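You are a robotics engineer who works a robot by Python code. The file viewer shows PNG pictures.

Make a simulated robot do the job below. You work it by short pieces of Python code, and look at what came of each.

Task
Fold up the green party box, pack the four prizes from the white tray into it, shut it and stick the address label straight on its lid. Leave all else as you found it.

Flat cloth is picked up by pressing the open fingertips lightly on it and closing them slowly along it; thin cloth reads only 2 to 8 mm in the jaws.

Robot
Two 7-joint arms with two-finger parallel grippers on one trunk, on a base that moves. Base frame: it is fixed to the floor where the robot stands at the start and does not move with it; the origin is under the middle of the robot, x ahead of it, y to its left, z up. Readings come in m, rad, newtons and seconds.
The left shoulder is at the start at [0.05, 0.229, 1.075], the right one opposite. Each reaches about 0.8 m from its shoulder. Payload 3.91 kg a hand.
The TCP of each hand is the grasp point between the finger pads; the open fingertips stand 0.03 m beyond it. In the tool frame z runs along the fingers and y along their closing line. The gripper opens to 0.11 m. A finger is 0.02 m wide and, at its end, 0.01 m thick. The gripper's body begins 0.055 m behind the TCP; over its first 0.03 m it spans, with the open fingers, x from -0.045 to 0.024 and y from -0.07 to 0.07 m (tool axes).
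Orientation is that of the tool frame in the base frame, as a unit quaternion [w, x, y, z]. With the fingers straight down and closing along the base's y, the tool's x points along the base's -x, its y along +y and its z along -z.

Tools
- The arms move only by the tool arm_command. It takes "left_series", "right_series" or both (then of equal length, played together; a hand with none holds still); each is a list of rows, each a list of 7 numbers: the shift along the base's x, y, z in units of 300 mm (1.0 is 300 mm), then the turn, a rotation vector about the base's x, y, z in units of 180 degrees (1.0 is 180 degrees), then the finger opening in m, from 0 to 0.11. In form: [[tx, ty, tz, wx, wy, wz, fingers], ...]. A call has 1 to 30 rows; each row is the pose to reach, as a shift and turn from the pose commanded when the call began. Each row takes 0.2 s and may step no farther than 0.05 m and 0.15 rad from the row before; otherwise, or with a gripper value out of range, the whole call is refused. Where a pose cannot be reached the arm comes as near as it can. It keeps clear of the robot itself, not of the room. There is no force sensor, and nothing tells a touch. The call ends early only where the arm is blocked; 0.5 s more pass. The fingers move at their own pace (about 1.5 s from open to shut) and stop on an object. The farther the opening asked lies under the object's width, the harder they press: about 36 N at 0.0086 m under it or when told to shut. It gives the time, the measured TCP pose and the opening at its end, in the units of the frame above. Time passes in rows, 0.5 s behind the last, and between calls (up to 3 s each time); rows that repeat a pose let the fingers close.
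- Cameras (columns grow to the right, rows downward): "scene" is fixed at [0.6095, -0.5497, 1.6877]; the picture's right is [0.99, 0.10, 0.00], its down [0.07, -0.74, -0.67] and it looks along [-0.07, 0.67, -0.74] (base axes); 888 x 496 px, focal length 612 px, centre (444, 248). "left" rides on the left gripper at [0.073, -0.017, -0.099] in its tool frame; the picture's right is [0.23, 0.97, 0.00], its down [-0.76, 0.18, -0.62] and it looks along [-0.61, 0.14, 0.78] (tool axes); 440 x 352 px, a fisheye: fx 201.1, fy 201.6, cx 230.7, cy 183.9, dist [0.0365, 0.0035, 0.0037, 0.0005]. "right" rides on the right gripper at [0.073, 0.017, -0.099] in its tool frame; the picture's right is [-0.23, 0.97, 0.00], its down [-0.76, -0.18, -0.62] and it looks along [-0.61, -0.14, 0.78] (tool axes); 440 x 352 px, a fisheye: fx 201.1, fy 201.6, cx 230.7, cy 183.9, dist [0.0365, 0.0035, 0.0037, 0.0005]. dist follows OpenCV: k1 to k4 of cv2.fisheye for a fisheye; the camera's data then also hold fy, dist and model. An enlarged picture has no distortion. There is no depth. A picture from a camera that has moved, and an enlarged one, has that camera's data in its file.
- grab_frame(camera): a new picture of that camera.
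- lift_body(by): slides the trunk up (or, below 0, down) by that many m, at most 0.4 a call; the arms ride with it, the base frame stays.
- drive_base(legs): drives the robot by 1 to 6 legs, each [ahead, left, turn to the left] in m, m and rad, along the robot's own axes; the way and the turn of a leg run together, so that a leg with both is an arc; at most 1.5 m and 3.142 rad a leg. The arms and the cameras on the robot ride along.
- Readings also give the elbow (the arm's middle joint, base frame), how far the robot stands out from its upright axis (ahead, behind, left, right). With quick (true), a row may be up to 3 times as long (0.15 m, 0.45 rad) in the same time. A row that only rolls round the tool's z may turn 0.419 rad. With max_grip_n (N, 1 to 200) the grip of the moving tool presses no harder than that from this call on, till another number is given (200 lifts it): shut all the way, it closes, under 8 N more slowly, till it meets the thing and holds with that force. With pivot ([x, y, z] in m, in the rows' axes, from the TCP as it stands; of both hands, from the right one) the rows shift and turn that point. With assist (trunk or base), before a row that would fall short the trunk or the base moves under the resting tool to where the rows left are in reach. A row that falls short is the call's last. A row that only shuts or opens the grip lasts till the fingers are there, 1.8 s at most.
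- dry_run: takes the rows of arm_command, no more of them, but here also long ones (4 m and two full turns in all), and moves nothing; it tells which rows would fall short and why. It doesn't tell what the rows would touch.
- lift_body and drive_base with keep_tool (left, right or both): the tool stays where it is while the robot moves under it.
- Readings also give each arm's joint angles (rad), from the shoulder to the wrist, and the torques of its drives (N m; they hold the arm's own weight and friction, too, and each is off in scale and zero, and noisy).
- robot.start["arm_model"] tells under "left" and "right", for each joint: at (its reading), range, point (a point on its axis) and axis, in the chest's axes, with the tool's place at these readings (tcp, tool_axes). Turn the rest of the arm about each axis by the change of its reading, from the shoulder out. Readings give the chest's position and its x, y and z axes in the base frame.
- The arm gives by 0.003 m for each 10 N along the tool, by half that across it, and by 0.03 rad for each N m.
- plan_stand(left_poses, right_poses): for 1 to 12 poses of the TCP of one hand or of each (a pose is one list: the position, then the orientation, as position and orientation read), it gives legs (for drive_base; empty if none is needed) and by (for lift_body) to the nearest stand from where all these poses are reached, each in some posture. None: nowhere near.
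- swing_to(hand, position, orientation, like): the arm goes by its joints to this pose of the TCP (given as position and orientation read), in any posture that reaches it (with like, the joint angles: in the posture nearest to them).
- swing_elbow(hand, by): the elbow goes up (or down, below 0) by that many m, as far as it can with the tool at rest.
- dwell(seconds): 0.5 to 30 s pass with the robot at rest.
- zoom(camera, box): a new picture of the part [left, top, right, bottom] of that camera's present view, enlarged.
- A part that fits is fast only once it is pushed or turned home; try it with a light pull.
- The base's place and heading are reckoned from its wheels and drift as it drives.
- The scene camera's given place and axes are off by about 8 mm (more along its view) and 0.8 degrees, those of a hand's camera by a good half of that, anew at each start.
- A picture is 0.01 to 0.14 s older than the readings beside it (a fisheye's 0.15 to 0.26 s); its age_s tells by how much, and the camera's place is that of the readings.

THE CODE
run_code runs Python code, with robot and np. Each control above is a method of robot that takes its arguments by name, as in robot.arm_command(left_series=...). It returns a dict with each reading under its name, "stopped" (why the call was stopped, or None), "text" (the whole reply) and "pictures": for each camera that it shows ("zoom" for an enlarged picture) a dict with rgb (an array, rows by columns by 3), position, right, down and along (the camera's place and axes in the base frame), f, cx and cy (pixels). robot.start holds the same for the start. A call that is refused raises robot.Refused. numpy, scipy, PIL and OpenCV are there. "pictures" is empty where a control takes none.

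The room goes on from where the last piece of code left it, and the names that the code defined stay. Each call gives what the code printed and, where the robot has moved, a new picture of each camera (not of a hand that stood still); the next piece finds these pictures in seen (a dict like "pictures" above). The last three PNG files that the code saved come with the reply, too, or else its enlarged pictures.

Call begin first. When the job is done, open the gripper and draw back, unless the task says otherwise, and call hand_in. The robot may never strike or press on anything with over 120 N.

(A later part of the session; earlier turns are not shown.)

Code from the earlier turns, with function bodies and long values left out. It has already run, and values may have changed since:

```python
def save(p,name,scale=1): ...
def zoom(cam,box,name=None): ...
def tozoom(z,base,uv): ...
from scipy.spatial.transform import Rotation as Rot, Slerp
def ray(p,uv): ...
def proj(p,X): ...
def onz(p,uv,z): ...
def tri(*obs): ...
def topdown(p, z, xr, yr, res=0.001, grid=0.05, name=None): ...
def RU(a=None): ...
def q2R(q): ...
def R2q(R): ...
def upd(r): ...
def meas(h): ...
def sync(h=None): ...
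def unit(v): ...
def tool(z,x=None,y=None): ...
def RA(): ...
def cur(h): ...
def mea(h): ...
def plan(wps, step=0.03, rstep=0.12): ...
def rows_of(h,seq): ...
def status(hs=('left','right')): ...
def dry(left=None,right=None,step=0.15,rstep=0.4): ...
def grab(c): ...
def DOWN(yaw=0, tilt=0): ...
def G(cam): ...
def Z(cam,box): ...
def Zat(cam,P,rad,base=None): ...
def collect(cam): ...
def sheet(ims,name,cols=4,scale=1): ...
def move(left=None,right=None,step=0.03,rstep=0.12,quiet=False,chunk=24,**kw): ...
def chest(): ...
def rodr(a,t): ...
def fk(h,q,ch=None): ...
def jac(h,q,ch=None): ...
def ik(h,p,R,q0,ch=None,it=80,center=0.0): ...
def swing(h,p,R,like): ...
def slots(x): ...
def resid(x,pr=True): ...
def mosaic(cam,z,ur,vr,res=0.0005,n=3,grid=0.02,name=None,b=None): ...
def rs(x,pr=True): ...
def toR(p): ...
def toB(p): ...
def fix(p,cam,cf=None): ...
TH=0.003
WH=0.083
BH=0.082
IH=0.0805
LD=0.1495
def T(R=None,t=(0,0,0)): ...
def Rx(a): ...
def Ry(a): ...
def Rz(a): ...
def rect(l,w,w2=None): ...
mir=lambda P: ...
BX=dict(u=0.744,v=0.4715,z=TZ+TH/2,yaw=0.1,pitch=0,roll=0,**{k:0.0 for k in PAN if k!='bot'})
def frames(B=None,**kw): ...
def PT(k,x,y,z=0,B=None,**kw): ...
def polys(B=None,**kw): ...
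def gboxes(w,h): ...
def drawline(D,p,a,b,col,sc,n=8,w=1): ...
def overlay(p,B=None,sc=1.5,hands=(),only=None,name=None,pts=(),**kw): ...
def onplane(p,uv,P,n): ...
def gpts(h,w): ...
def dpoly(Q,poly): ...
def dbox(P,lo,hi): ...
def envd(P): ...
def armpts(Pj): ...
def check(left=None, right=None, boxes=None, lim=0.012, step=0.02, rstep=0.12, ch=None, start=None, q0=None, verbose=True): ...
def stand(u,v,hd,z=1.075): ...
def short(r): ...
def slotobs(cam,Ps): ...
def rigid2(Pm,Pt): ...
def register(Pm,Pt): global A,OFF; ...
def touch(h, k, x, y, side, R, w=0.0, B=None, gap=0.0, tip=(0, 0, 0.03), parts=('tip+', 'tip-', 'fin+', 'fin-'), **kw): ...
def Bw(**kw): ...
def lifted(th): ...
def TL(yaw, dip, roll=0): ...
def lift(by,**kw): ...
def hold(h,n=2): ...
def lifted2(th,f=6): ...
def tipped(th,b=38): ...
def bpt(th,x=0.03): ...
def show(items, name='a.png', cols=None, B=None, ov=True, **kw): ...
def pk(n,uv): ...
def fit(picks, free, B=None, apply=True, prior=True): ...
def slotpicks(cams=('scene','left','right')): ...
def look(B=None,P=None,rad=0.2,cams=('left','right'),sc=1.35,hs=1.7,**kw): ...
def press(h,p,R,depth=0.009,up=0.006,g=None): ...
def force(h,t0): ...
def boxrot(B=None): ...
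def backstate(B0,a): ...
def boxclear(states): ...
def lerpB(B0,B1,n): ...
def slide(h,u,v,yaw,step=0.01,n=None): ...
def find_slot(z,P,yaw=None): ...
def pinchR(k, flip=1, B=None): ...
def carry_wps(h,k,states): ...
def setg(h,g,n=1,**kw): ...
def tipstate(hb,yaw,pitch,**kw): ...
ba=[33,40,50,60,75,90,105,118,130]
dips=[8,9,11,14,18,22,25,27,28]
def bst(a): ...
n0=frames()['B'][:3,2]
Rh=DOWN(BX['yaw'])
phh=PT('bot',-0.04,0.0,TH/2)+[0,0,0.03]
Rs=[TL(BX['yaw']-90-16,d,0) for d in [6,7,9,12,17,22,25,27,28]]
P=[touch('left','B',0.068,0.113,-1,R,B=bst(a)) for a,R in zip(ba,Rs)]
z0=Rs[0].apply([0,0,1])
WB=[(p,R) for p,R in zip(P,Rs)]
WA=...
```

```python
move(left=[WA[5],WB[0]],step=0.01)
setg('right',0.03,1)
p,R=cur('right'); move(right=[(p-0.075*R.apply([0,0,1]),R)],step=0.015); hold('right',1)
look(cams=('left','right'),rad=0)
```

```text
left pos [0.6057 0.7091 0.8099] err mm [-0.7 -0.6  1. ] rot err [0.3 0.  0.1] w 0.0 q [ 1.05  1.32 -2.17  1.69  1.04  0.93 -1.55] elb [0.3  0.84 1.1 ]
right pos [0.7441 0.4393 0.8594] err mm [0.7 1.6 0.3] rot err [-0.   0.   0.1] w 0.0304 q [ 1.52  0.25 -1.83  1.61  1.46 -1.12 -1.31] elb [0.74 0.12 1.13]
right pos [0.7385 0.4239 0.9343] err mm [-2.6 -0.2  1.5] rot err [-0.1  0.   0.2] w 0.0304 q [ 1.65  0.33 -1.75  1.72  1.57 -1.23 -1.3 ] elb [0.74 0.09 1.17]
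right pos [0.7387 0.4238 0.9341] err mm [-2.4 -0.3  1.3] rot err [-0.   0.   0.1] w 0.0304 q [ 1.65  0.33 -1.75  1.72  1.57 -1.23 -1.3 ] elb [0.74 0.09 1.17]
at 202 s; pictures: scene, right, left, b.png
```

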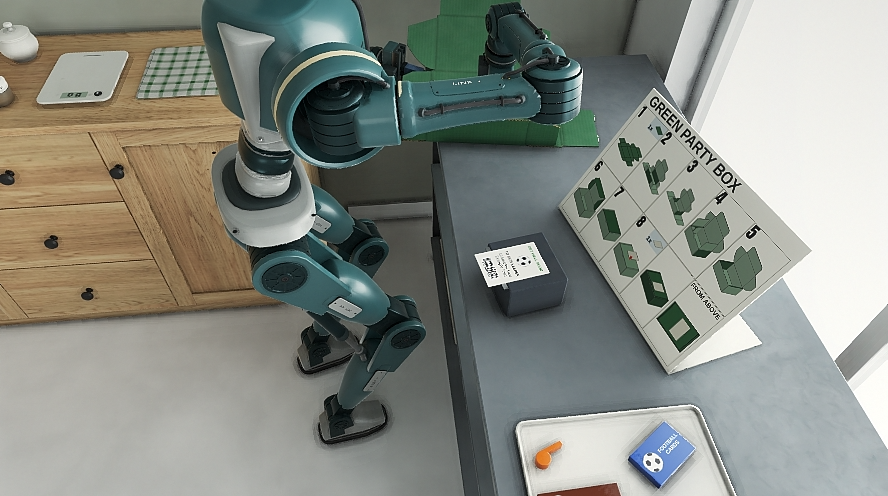

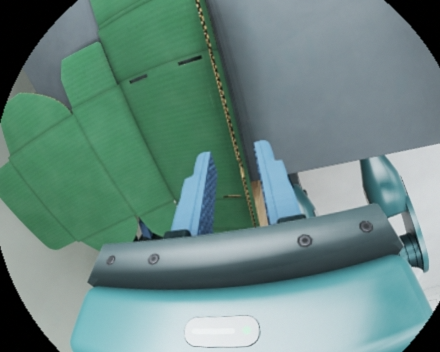

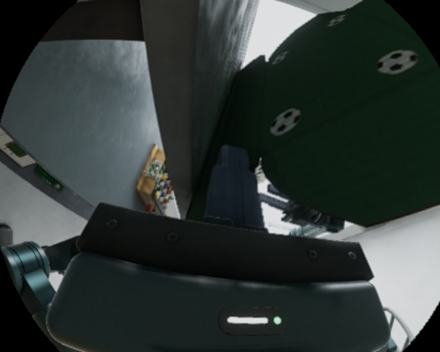

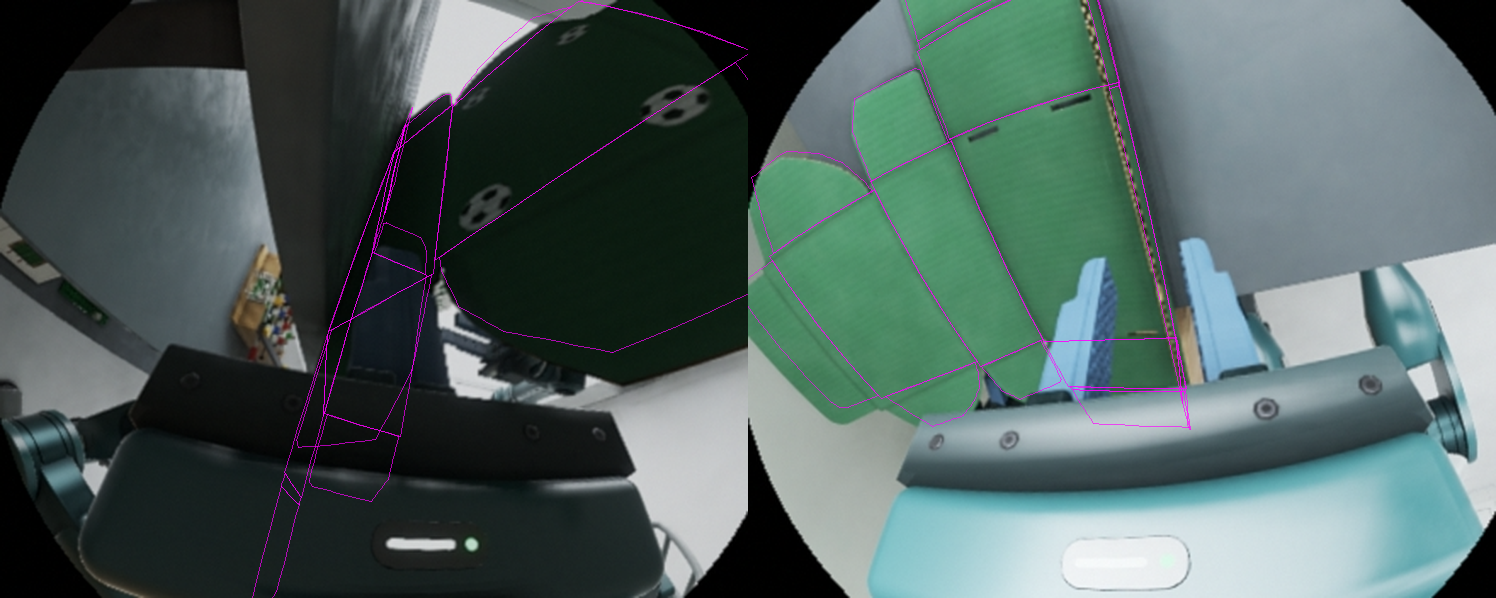

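```python
ph1=PT('bot',0.005,0.015,TH/2)+[0,0,0.03]
move(right=[(ph1+[0,0,0.12],DOWN(BX['yaw']+45),0.11),(ph1+[0,0,0.11],Rh),(ph1+[0,0,0.012],Rh)])
press('right',ph1,Rh,0.011)
move(left=WB[1:6],step=0.007); hold('left',1)
look(cams=('left','right'),rad=0.22,B=bst(90))
```

```text
right pos [0.706  0.5442 0.8247] err mm [ 1.9  1.  -0.3] rot err [-0.2  0.3  0.3] w 0.1095 q [ 1.45 -0.25 -1.92  1.04  1.64 -1.24  0.18] elb [0.69 0.26 1.11]
right pos [0.7058 0.5431 0.8112] err mm [ 1.7 -0.2  9.2] rot err [-0. -0. -0.] w 0.1093 q [ 1.42 -0.26 -1.93  1.01  1.62 -1.22  0.18] elb [0.68 0.26 1.1 ]
force [ 1.2 -6.9 22.8]
left pos [0.5971 0.6592 0.8648] err mm [-1.3  2.7  4.1] rot err [ 0.6 -0.4  0.3] w 0.0 q [ 1.13  1.55 -2.01  2.14  1.2   0.32 -1.76] elb [0.24 0.83 1.14]
left pos [0.5972 0.659  0.8653] err mm [-1.2  2.5  4.6] rot err [ 0.5 -0.4  0.4] w 0.0 q [ 1.13  1.55 -2.01  2.14  1.2   0.32 -1.75] elb [0.24 0.83 1.14]
at 211 s; pictures: scene, right, left, a.png, b.png
```

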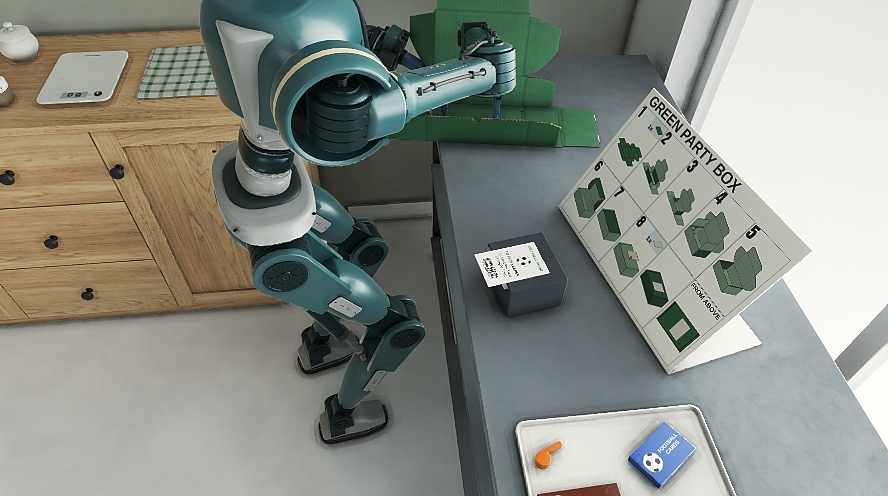

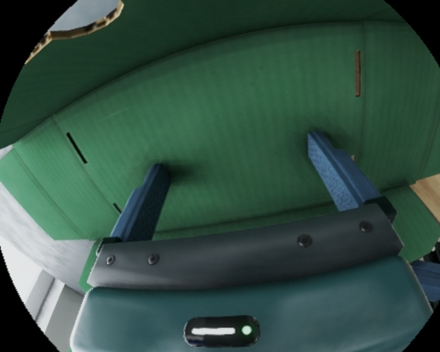

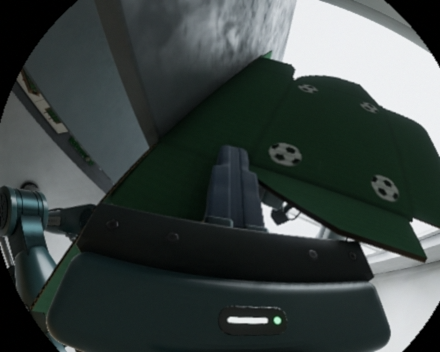

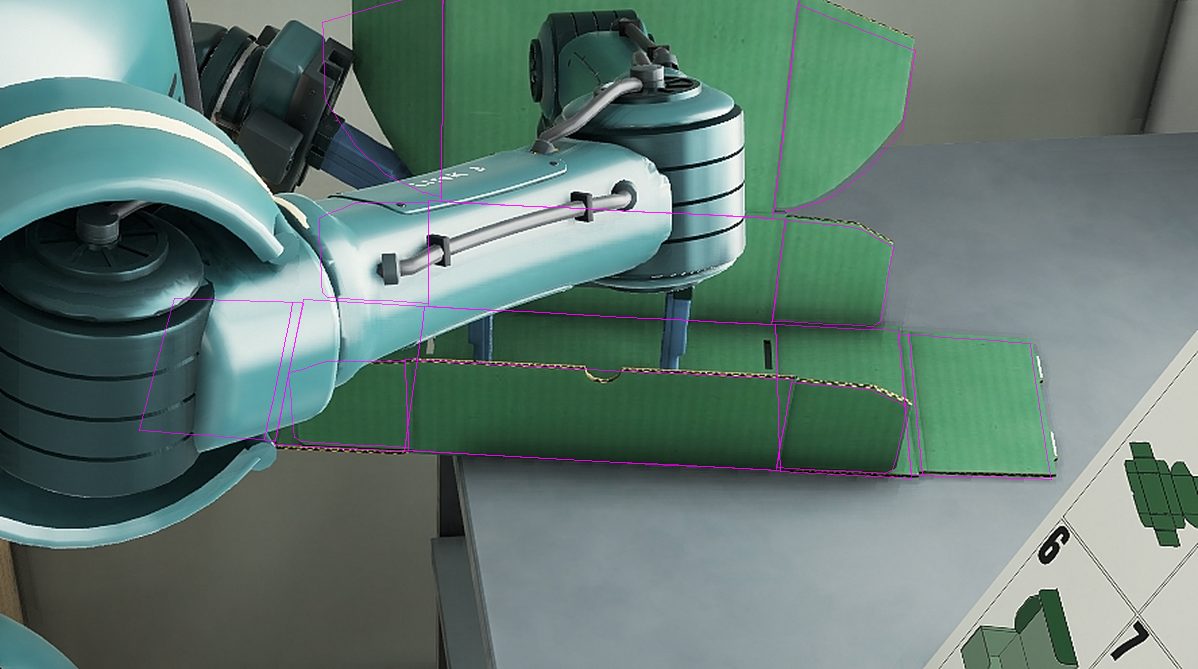

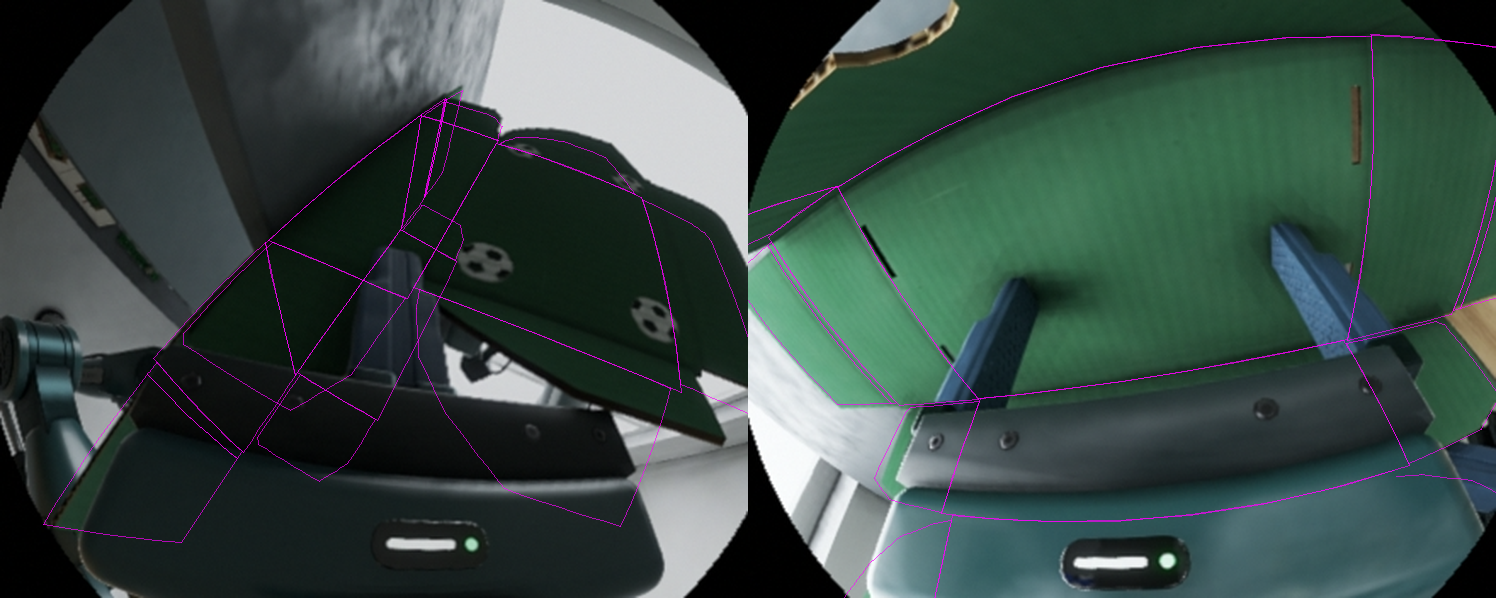

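```python
move(left=WB[2:5][::-1],step=0.01); hold('left',1)
show([(G('left'),1.6),(G('right'),1.6)],'c.png',B=bst(55))
phh=PT('bot',-0.04,0.015,TH/2)+[0,0,0.03]
press('right',phh,Rh,0.012)
move(left=WB[3:8],step=0.007); hold('left',1); status(['right'])
look(cams=('left','right'),rad=0.22,B=bst(118))
```

```text
left pos [0.6023 0.7007 0.8296] err mm [-2.5  0.7  1.3] rot err [-0.1 -0.1 -0. ] w 0.0 q [ 1.02  1.4  -2.07  1.8   1.    0.8  -1.53] elb [0.28 0.84 1.11]
left pos [0.6024 0.7006 0.8296] err mm [-2.4  0.6  1.3] rot err [-0.1 -0.1  0.1] w 0.0 q [ 1.02  1.4  -2.07  1.8   1.    0.8  -1.53] elb [0.28 0.84 1.11]
right pos [0.6974 0.5005 0.813 ] err mm [ 1.6  1.4 12. ] rot err [-0.1 -0.1 -0. ] w 0.1093 q [ 1.45 -0.1  -1.94  1.28  1.56 -1.2   0.3 ] elb [0.71 0.22 1.11]
force [-1.2 -7.8 25.8]
left pos [0.5915 0.6249 0.8616] err mm [-1.5  3.1  1.5] rot err [ 0.1 -1.1  0.1] w 0.0 q [ 1.08  1.52 -1.96  2.25  1.8   0.26 -2.36] elb [0.24 0.84 1.13]
left pos [0.5914 0.6249 0.8616] err mm [-1.6  3.   1.5] rot err [ 0.2 -1.2  0.2] w 0.0 q [ 1.08  1.52 -1.96  2.25  1.8   0.26 -2.36] elb [0.24 0.84 1.13]
right pos [0.6975 0.5007 0.813 ] err mm [ 1.7  1.6 12. ] rot err [-0.1 -0.1 -0. ] w 0.1093 q [ 1.45 -0.1  -1.94  1.28  1.56 -1.2   0.3 ] elb [0.71 0.22 1.11]
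at 220 s; pictures: scene, right, left, c.png, a.png, b.png
```

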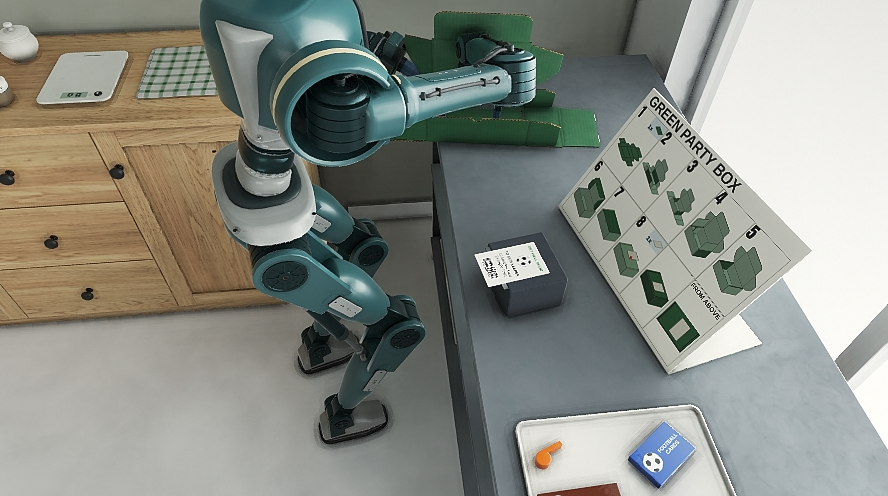

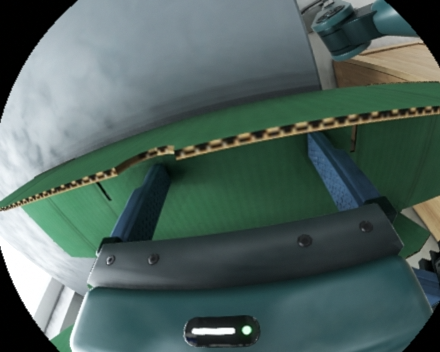

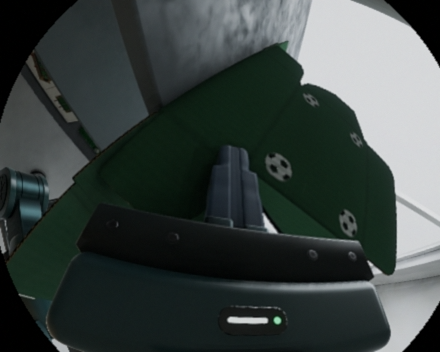

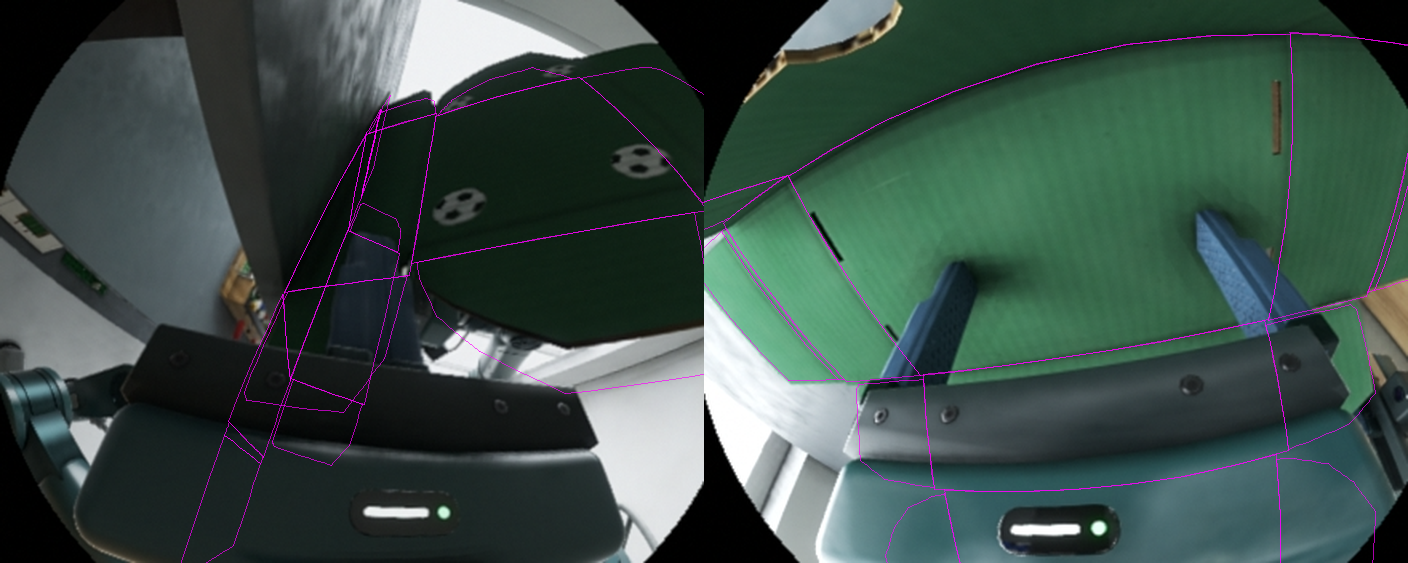

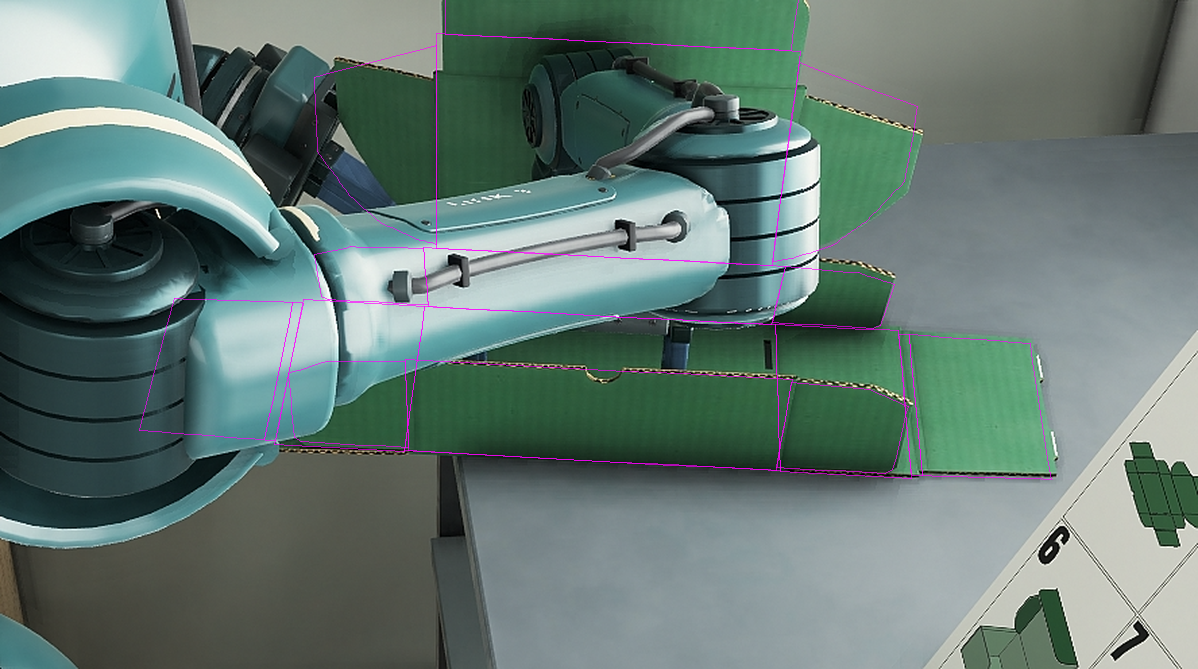

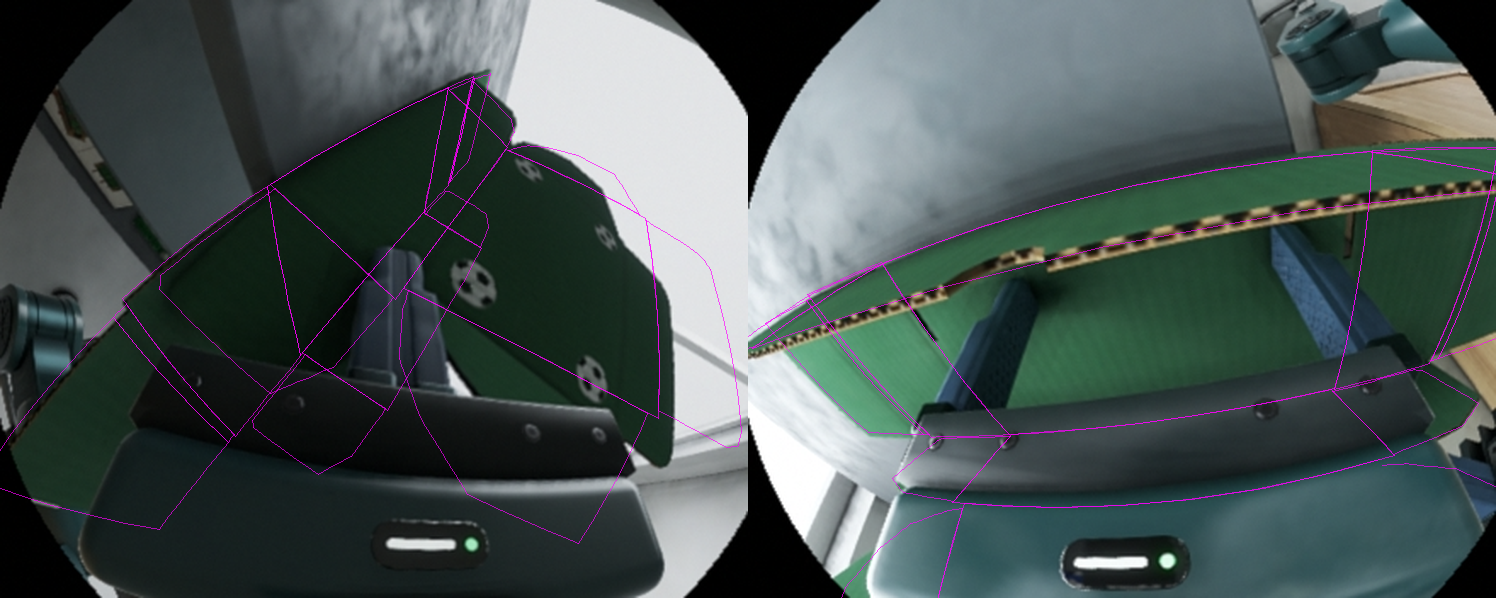

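```python
pe=touch('left','B',0.068,0.110,-1,Rs[-1],B=bst(132))
move(left=[(pe,Rs[-1])],step=0.005); hold('left',2)
show([(Zat('scene',PT('BR',0.03,0.04,B=bst(130)),0.1),0.9),(G('left'),1.5)],'c.png',B=bst(130))
move(left=[WB[7],WB[6],WB[5],WB[4]],step=0.01); hold('left',2)
look(cams=('left','right'),rad=0.22,B=dict(bst(88),lid=-8))
```

```text
left pos [0.5919 0.6118 0.8596] err mm [-1.9  3.6  4.8] rot err [-0.3 -1.6  0.3] w 0.0 q [ 1.07  1.49 -1.97  2.27  1.95  0.29 -2.52] elb [0.25 0.84 1.13]
left pos [0.5918 0.6117 0.8595] err mm [-1.9  3.5  4.7] rot err [-0.3 -1.6  0.3] w 0.0 q [ 1.07  1.49 -1.97  2.27  1.95  0.29 -2.52] elb [0.25 0.84 1.13]
left pos [0.6003 0.6755 0.8536] err mm [-0.8 -0.1  1.3] rot err [ 0.1 -0.2 -0.1] w 0.0 q [ 1.04  1.51 -1.96  2.01  1.03  0.49 -1.58] elb [0.25 0.83 1.13]
left pos [0.6006 0.6757 0.8534] err mm [-0.5  0.2  1.1] rot err [ 0.1 -0.1 -0. ] w 0.0 q [ 1.04  1.51 -1.96  2.01  1.03  0.49 -1.58] elb [0.25 0.83 1.13]
at 225 s; pictures: scene, left, c.png, a.png, b.png
```

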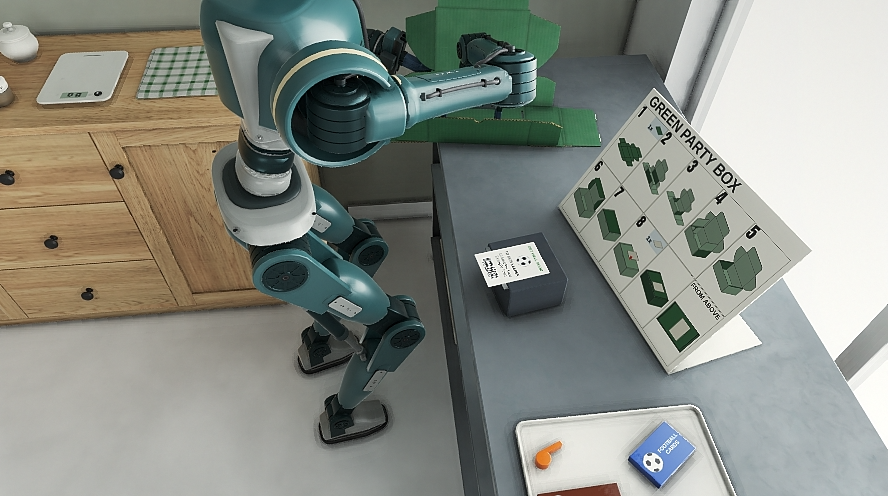

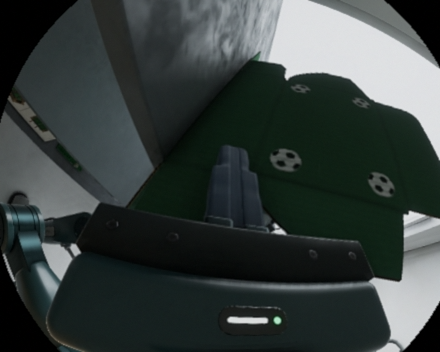

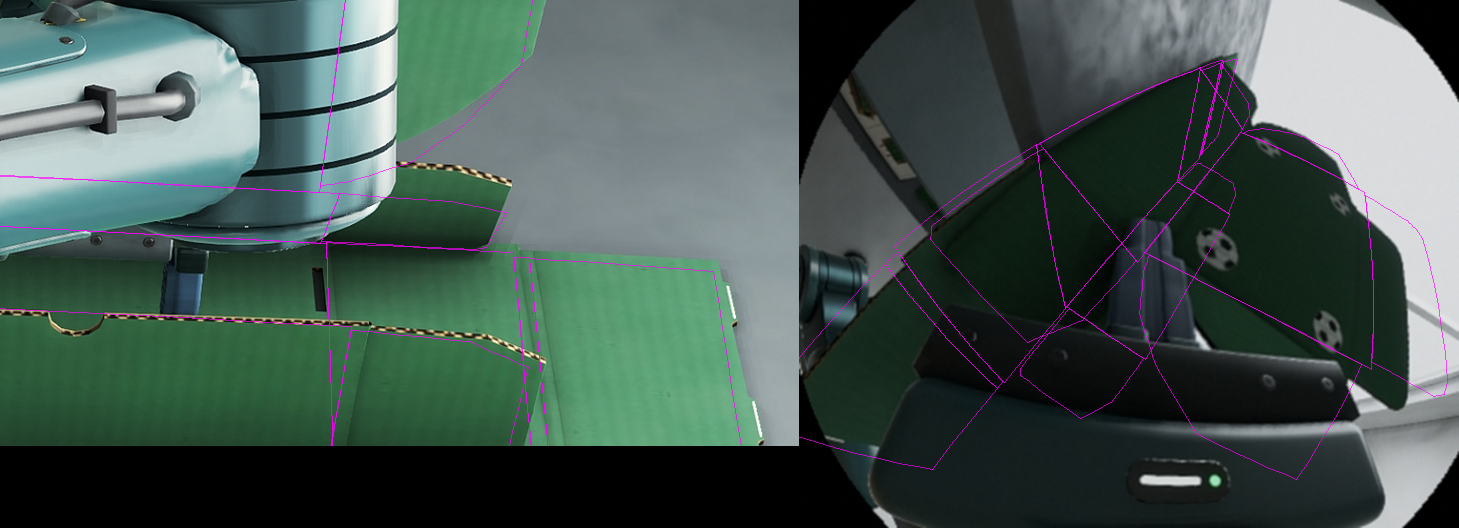

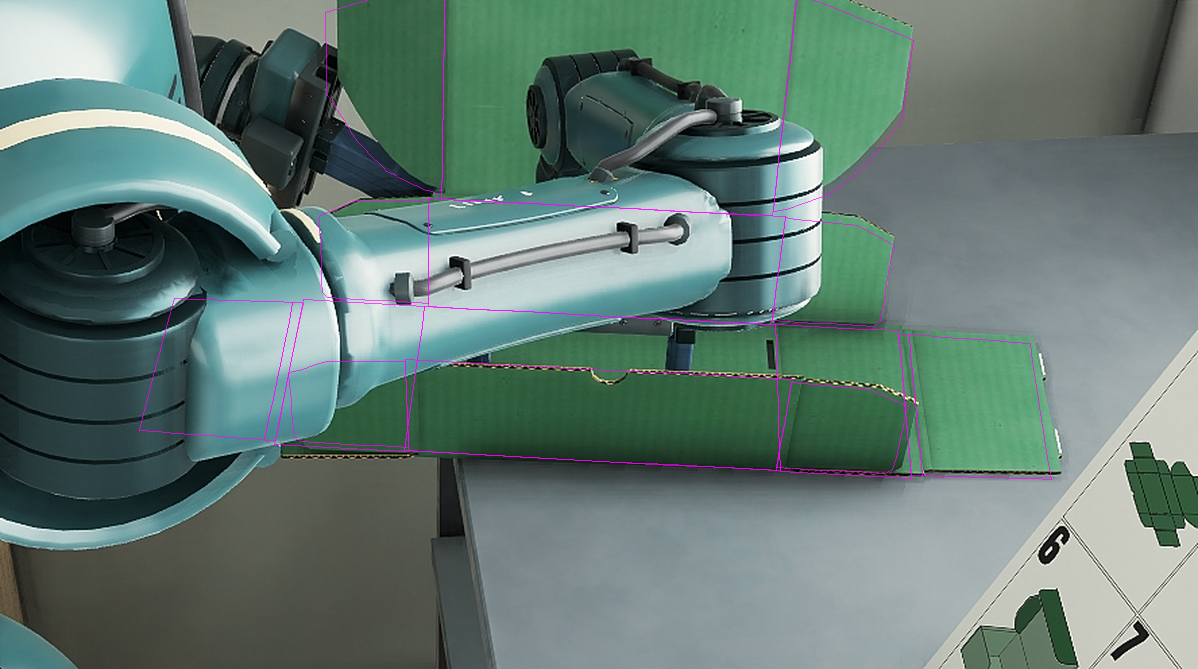

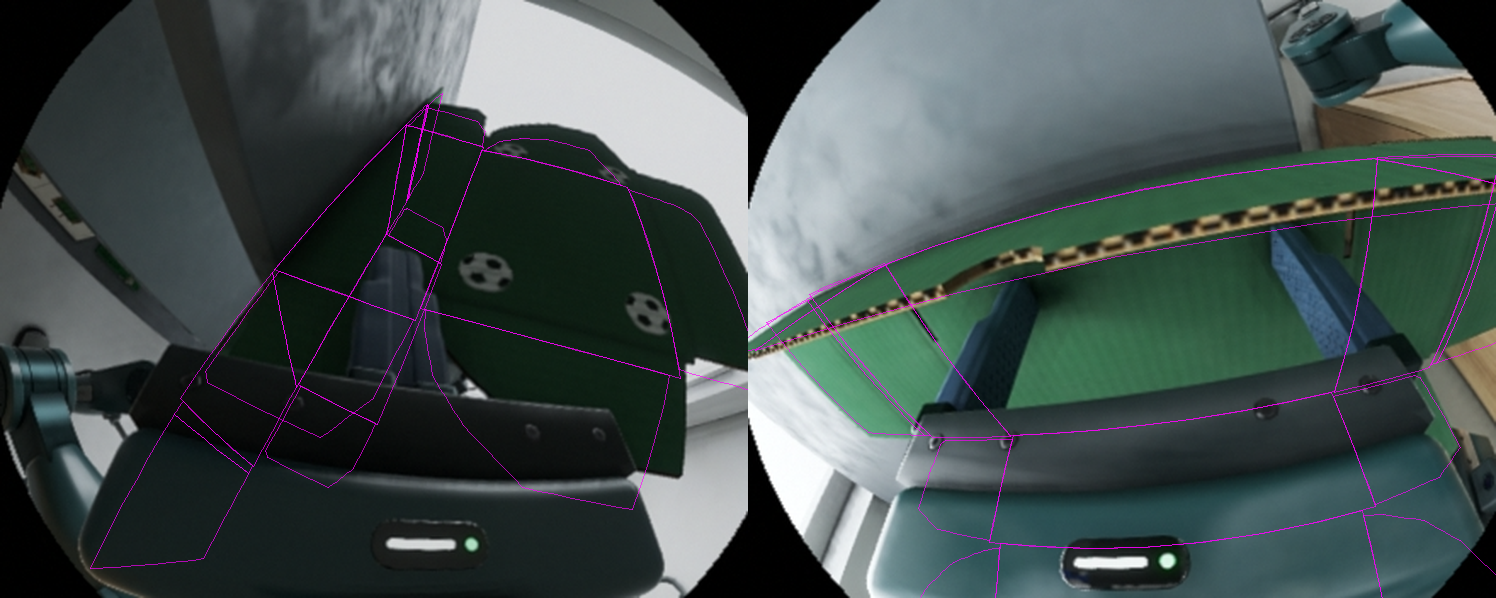

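```python
BX.update(B=86,lid=-5,DL=25)
Bc=fit([('c',(512,184),'BR',(0.072,0.065)),('c',(320,290),'bot',(0.0405,-0.112)),('c',(545,362),'FR',(0.072,-0.065)),('c',(720,262),'IR',(IH,0.071)),('c',(370,325),'F',(WH,0.116))],'u v yaw F B',B=Bw(B=122),apply=False)
move(left=[WB[3],WB[2]],step=0.012); hold('left',1)
look(cams=('left',),rad=0.22,hs=2)
```

```text
{'u': 0.7221, 'v': 0.5339, 'yaw': 81.0, 'F': 79.1, 'B': 121.0} [0.9, 0.3, 0.1, 1.1, 0.2]
left pos [0.6044 0.7009 0.8313] err mm [-0.4  0.9  3. ] rot err [ 0.1 -0.1 -0.1] w 0.0 q [ 1.06  1.4  -2.1   1.8   1.    0.8  -1.53] elb [0.28 0.84 1.11]
left pos [0.6041 0.7008 0.8312] err mm [-0.7  0.7  2.9] rot err [ 0.2  0.  -0.2] w 0.0 q [ 1.06  1.4  -2.1   1.8   1.    0.8  -1.54] elb [0.28 0.84 1.11]
at 226 s; pictures: scene, left, a.png, b.png
```

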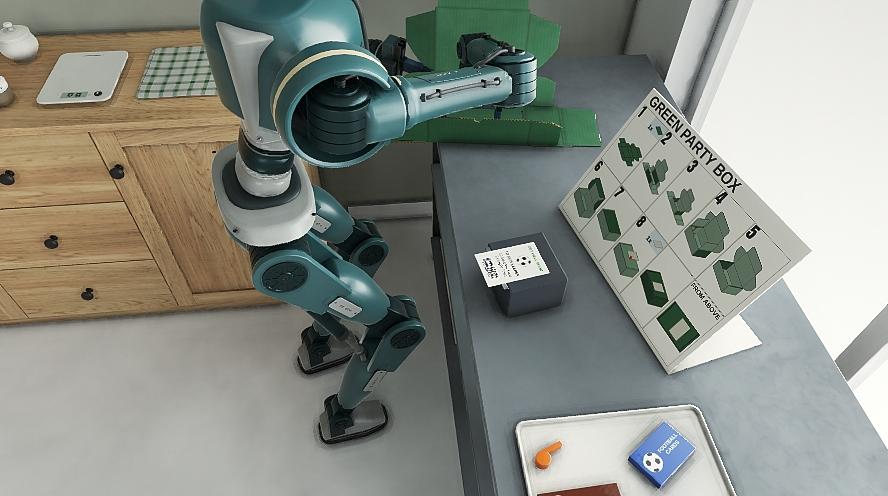

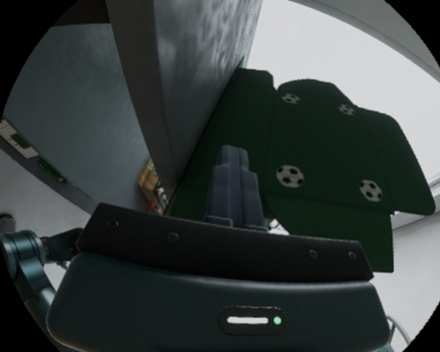

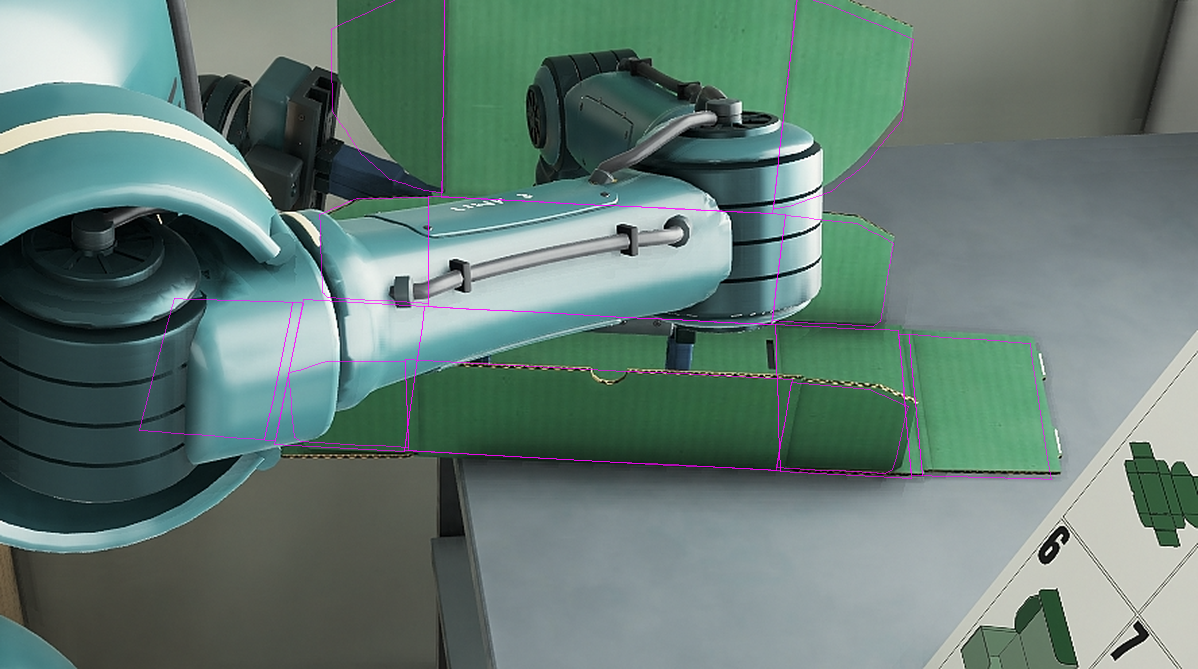

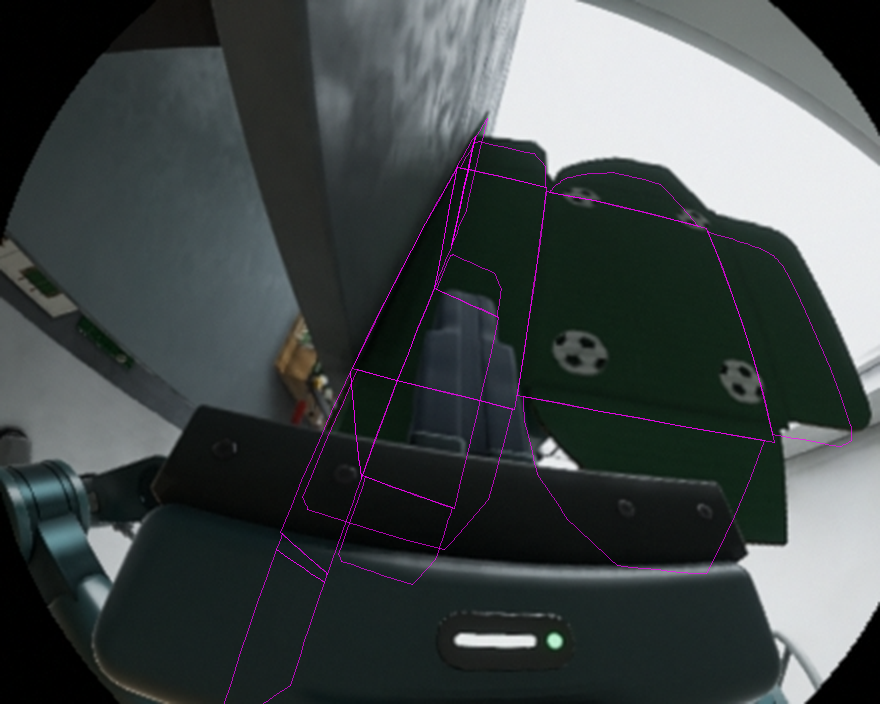

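```python
BX.update(u=0.722,v=0.534,yaw=81)
fit([('a',(770,353),'bot',(0.0405,-0.112)),('a',(893,236),'BR',(0.072,0.065)),('a',(918,403),'FR',(0.072,-0.065)),('a',(1060,472),'IR',(IH,-0.071)),('a',(1038,337),'IR',(IH,0.071)),('a',(913,27),'DR',(0.074,0.117)),('a',(444,194),'B',(BH,0.1075)),('a',(419,363),'F',(WH,-0.116)),('a',(797,377),'F',(WH,0.116)),
('b',(786,543),'DL',(0.074,-0.117)),('b',(787,428),'lid',(LD,0.1075)),('b',(553,178),'B',(BH,-0.112)),('a',(338,40),'DL',(0.074,-0.117),(0.074,-0.066))],'u v yaw F B lid DL')
look(cams=('left',),rad=0,hs=1.6)
```

```text
{'u': 0.7221, 'v': 0.5355, 'yaw': 80.8, 'F': 79.0, 'B': 80.6, 'lid': -2.5, 'DL': -18.2} [1.2, 1.5, 0.4, 0.5, 3.7, 0.2, 1.0, 2.0, 3.4, 1.2, 0.8, 3.0, 0.8]
at 226 s; pictures: b.png
```

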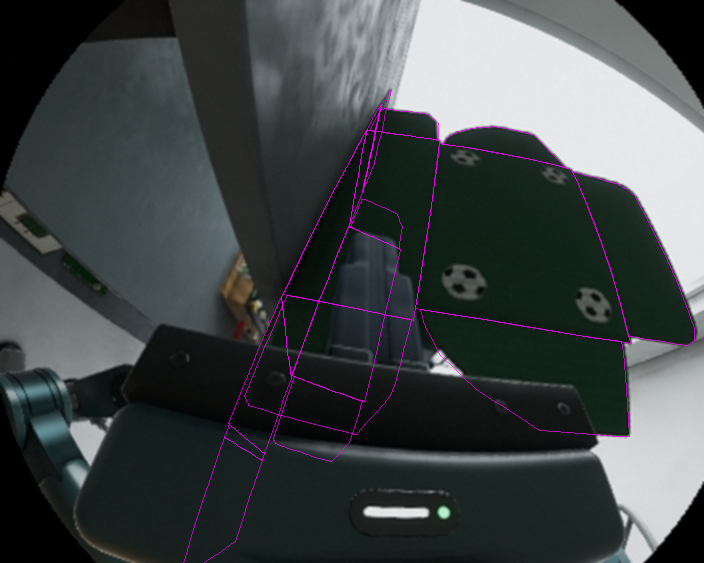

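```python
def bst(a): return dict(BX,B=a,lid=(-3 if a<108 else -(a-105)))
R2=TL(BX['yaw']-90-42,25,0)
ba=[80,92,105,115,123,130,136]
P=[touch('left','B',0.068,0.085,-1,R2,B=bst(a)) for a in ba]; n1=frames()['B'][:3,2]
WA=[(P[0]-0.035*n1+[0,0,-0.005],R2),(P[0]-0.005*n1,R2)]; WB=[(p,R2) for p in P]
check(left=WA+WB,boxes=[BX]*2+[bst(a) for a in ba],lim=0.015); r=dry(left=WA+WB)
```

```text
R.j6-lid -1@7; R.wrist-lid -1@8; R.j6-tuck -1@8; R.pod-lid -1@8; L.body-DL -1@2; L.pod-DL -1@2; R.tip+-bot -0@0; R.tip--bot -0@0; R.arm-tuck -0@7; L.tip--B -0@6; L.tip+-B -0@4; L.tip+-lid 1@4; R.body-lid 9@8; L.tip--lid 9@8; L.fin+-lid 10@2; L.fin+-DL 10@2; R.wrist-tuck 10@8; L.tip+-DL 11@2; R.arm-lid 12@8; R.fin+-bot 15@0; R.fin--bot 15@0
left end q [ 0.62  1.34 -1.29  1.95 -0.4   0.42 -0.29]
every row is in reach
at 226 s; pictures: scene
```

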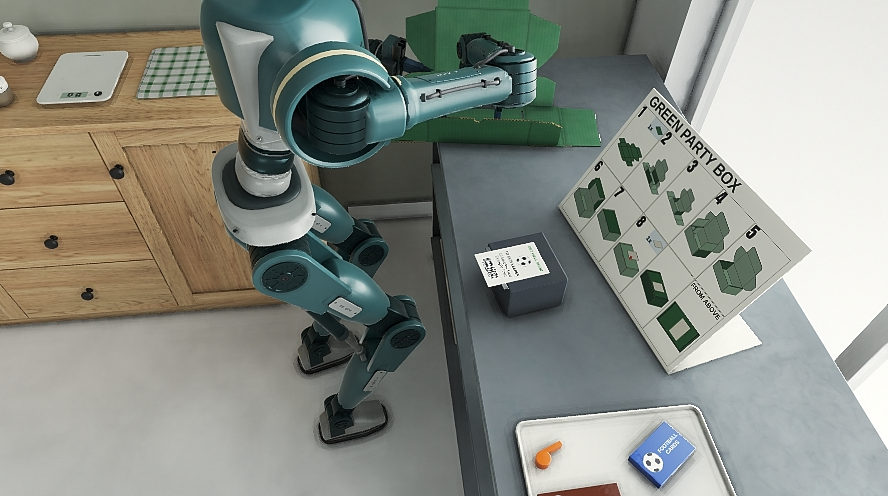

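```python
def bst(a): return dict(BX,B=a,lid=(-3 if a<108 else -(a-106)*1.25))
R2=TL(BX['yaw']-90-60,24,0)
P=[touch('left','B',0.067,0.07,-1,R2,B=bst(a)) for a in ba]
WA=[(P[0]-0.04*n1+[-0.02,0,0.0],R2),(P[0]-0.005*n1,R2)]; WB=[(p,R2) for p in P]
res,notes=check(left=WA+WB,boxes=[BX]*2+[bst(a) for a in ba],lim=0.012); r=dry(left=WA+WB)
bad=[k for k,v in res.items() if k[0]=='left' and v[0]<0.003 and k[2]!='B' and k[1][:3]!='tip']
print(bad)
if not bad and 'every row' in r['text']:
    move(left=WA,step=0.015); move(left=WB[:6],step=0.007); hold('left',1)
    show([(Zat('scene',PT('BR',0.03,0.04,B=bst(130)),0.1),0.9),(G('left'),1.5)],'c.png',B=bst(130))
```

```text
R.j6-lid -1@7; R.j6-tuck -1@8; R.pod-lid -1@8; R.tip+-bot -0@0; R.tip--bot -0@0; L.tip--B -0@6; L.tip+-B -0@4; R.wrist-lid 1@8; L.tip+-lid 3@5; R.arm-tuck 9@8; L.tip--lid 11@7; H.- 40@8
left end q [ 0.72  1.17 -1.25  1.68 -0.58  0.85 -0.21]
every row is in reach
[]
left pos [0.6594 0.6758 0.8599] err mm [-0.6  0.   3. ] rot err [0.2 0.1 0. ] w 0.0 q [ 1.48  1.16 -2.17  1.5  -0.08  0.98 -0.56] elb [0.36 0.84 1.12]
left pos [0.6488 0.617  0.8532] err mm [-0.9  4.7  2.7] rot err [0.4 0.1 0.3] w 0.0 q [ 1.44  1.16 -2.15  1.69 -0.09  0.78 -0.55] elb [0.36 0.84 1.12]
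left pos [0.6489 0.6169 0.8531] err mm [-0.8  4.7  2.6] rot err [0.4 0.1 0.2] w 0.0 q [ 1.44  1.16 -2.15  1.69 -0.1   0.78 -0.55] elb [0.36 0.84 1.12]
at 232 s; pictures: scene, left, c.png
```

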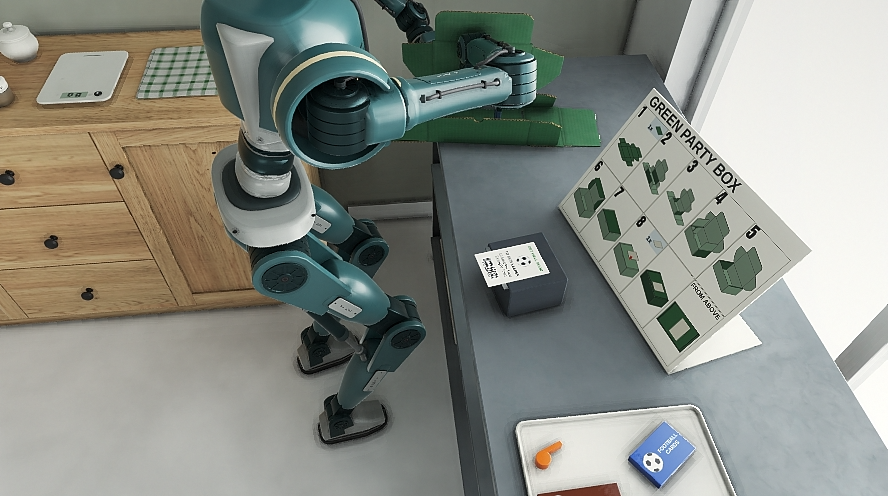

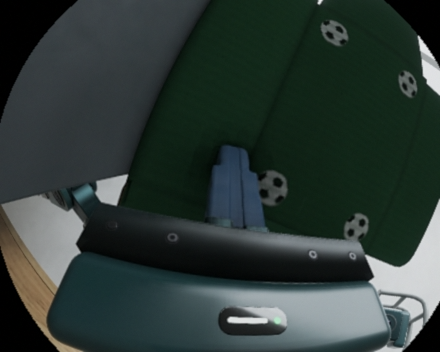

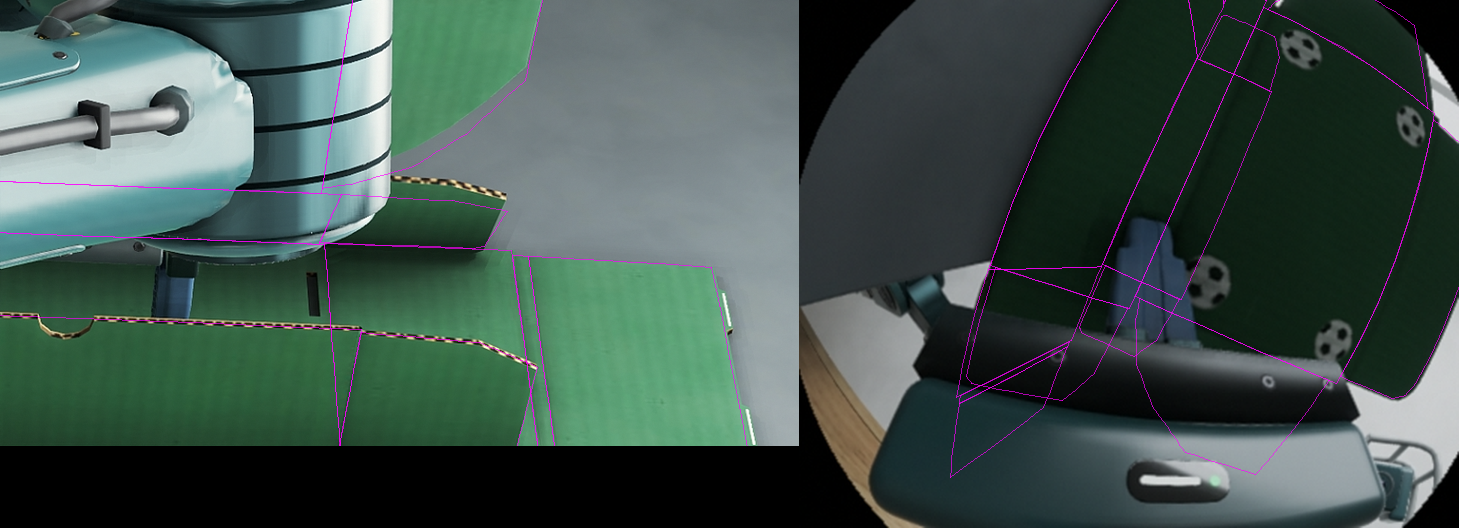

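```python
move(left=[(0.15*P[5]+0.85*P[6],R2)],step=0.004); hold('left',1)
zc=Zat('scene',PT('BR',0.03,0.04,B=bst(130)),0.1)
move(left=WB[1:6][::-1]+[WB[0],(P[0]-0.02*n1,R2)],step=0.012); hold('left',1)
show([(zc,0.8)],'c.png',B=bst(130))
show([(Zat('scene',PT('BR',0.03,0.07),0.1),0.9),(G('left'),1.5)],'a.png',B=dict(BX,B=88,lid=-5))
```

```text
left pos [0.648  0.612  0.8494] err mm [-0.9  4.2  2.1] rot err [0.4 0.1 0.3] w 0.0 q [ 1.44  1.16 -2.15  1.7  -0.09  0.76 -0.56] elb [0.36 0.83 1.12]
left pos [0.6481 0.6117 0.8492] err mm [-0.9  3.9  1.9] rot err [0.4 0.1 0.3] w 0.0 q [ 1.44  1.15 -2.14  1.7  -0.09  0.76 -0.56] elb [0.36 0.83 1.12]
left pos [0.6617 0.6913 0.8539] err mm [-0.7  0.9 -0.5] rot err [0.1 0.1 0. ] w 0.0 q [ 1.42  1.15 -2.11  1.42 -0.09  1.04 -0.56] elb [0.36 0.83 1.12]
left pos [0.6616 0.691  0.8538] err mm [-0.7  0.6 -0.6] rot err [0.  0.1 0. ] w 0.0 q [ 1.42  1.15 -2.11  1.42 -0.09  1.04 -0.56] elb [0.36 0.83 1.12]
at 236 s; pictures: scene, left, c.png, a.png
```

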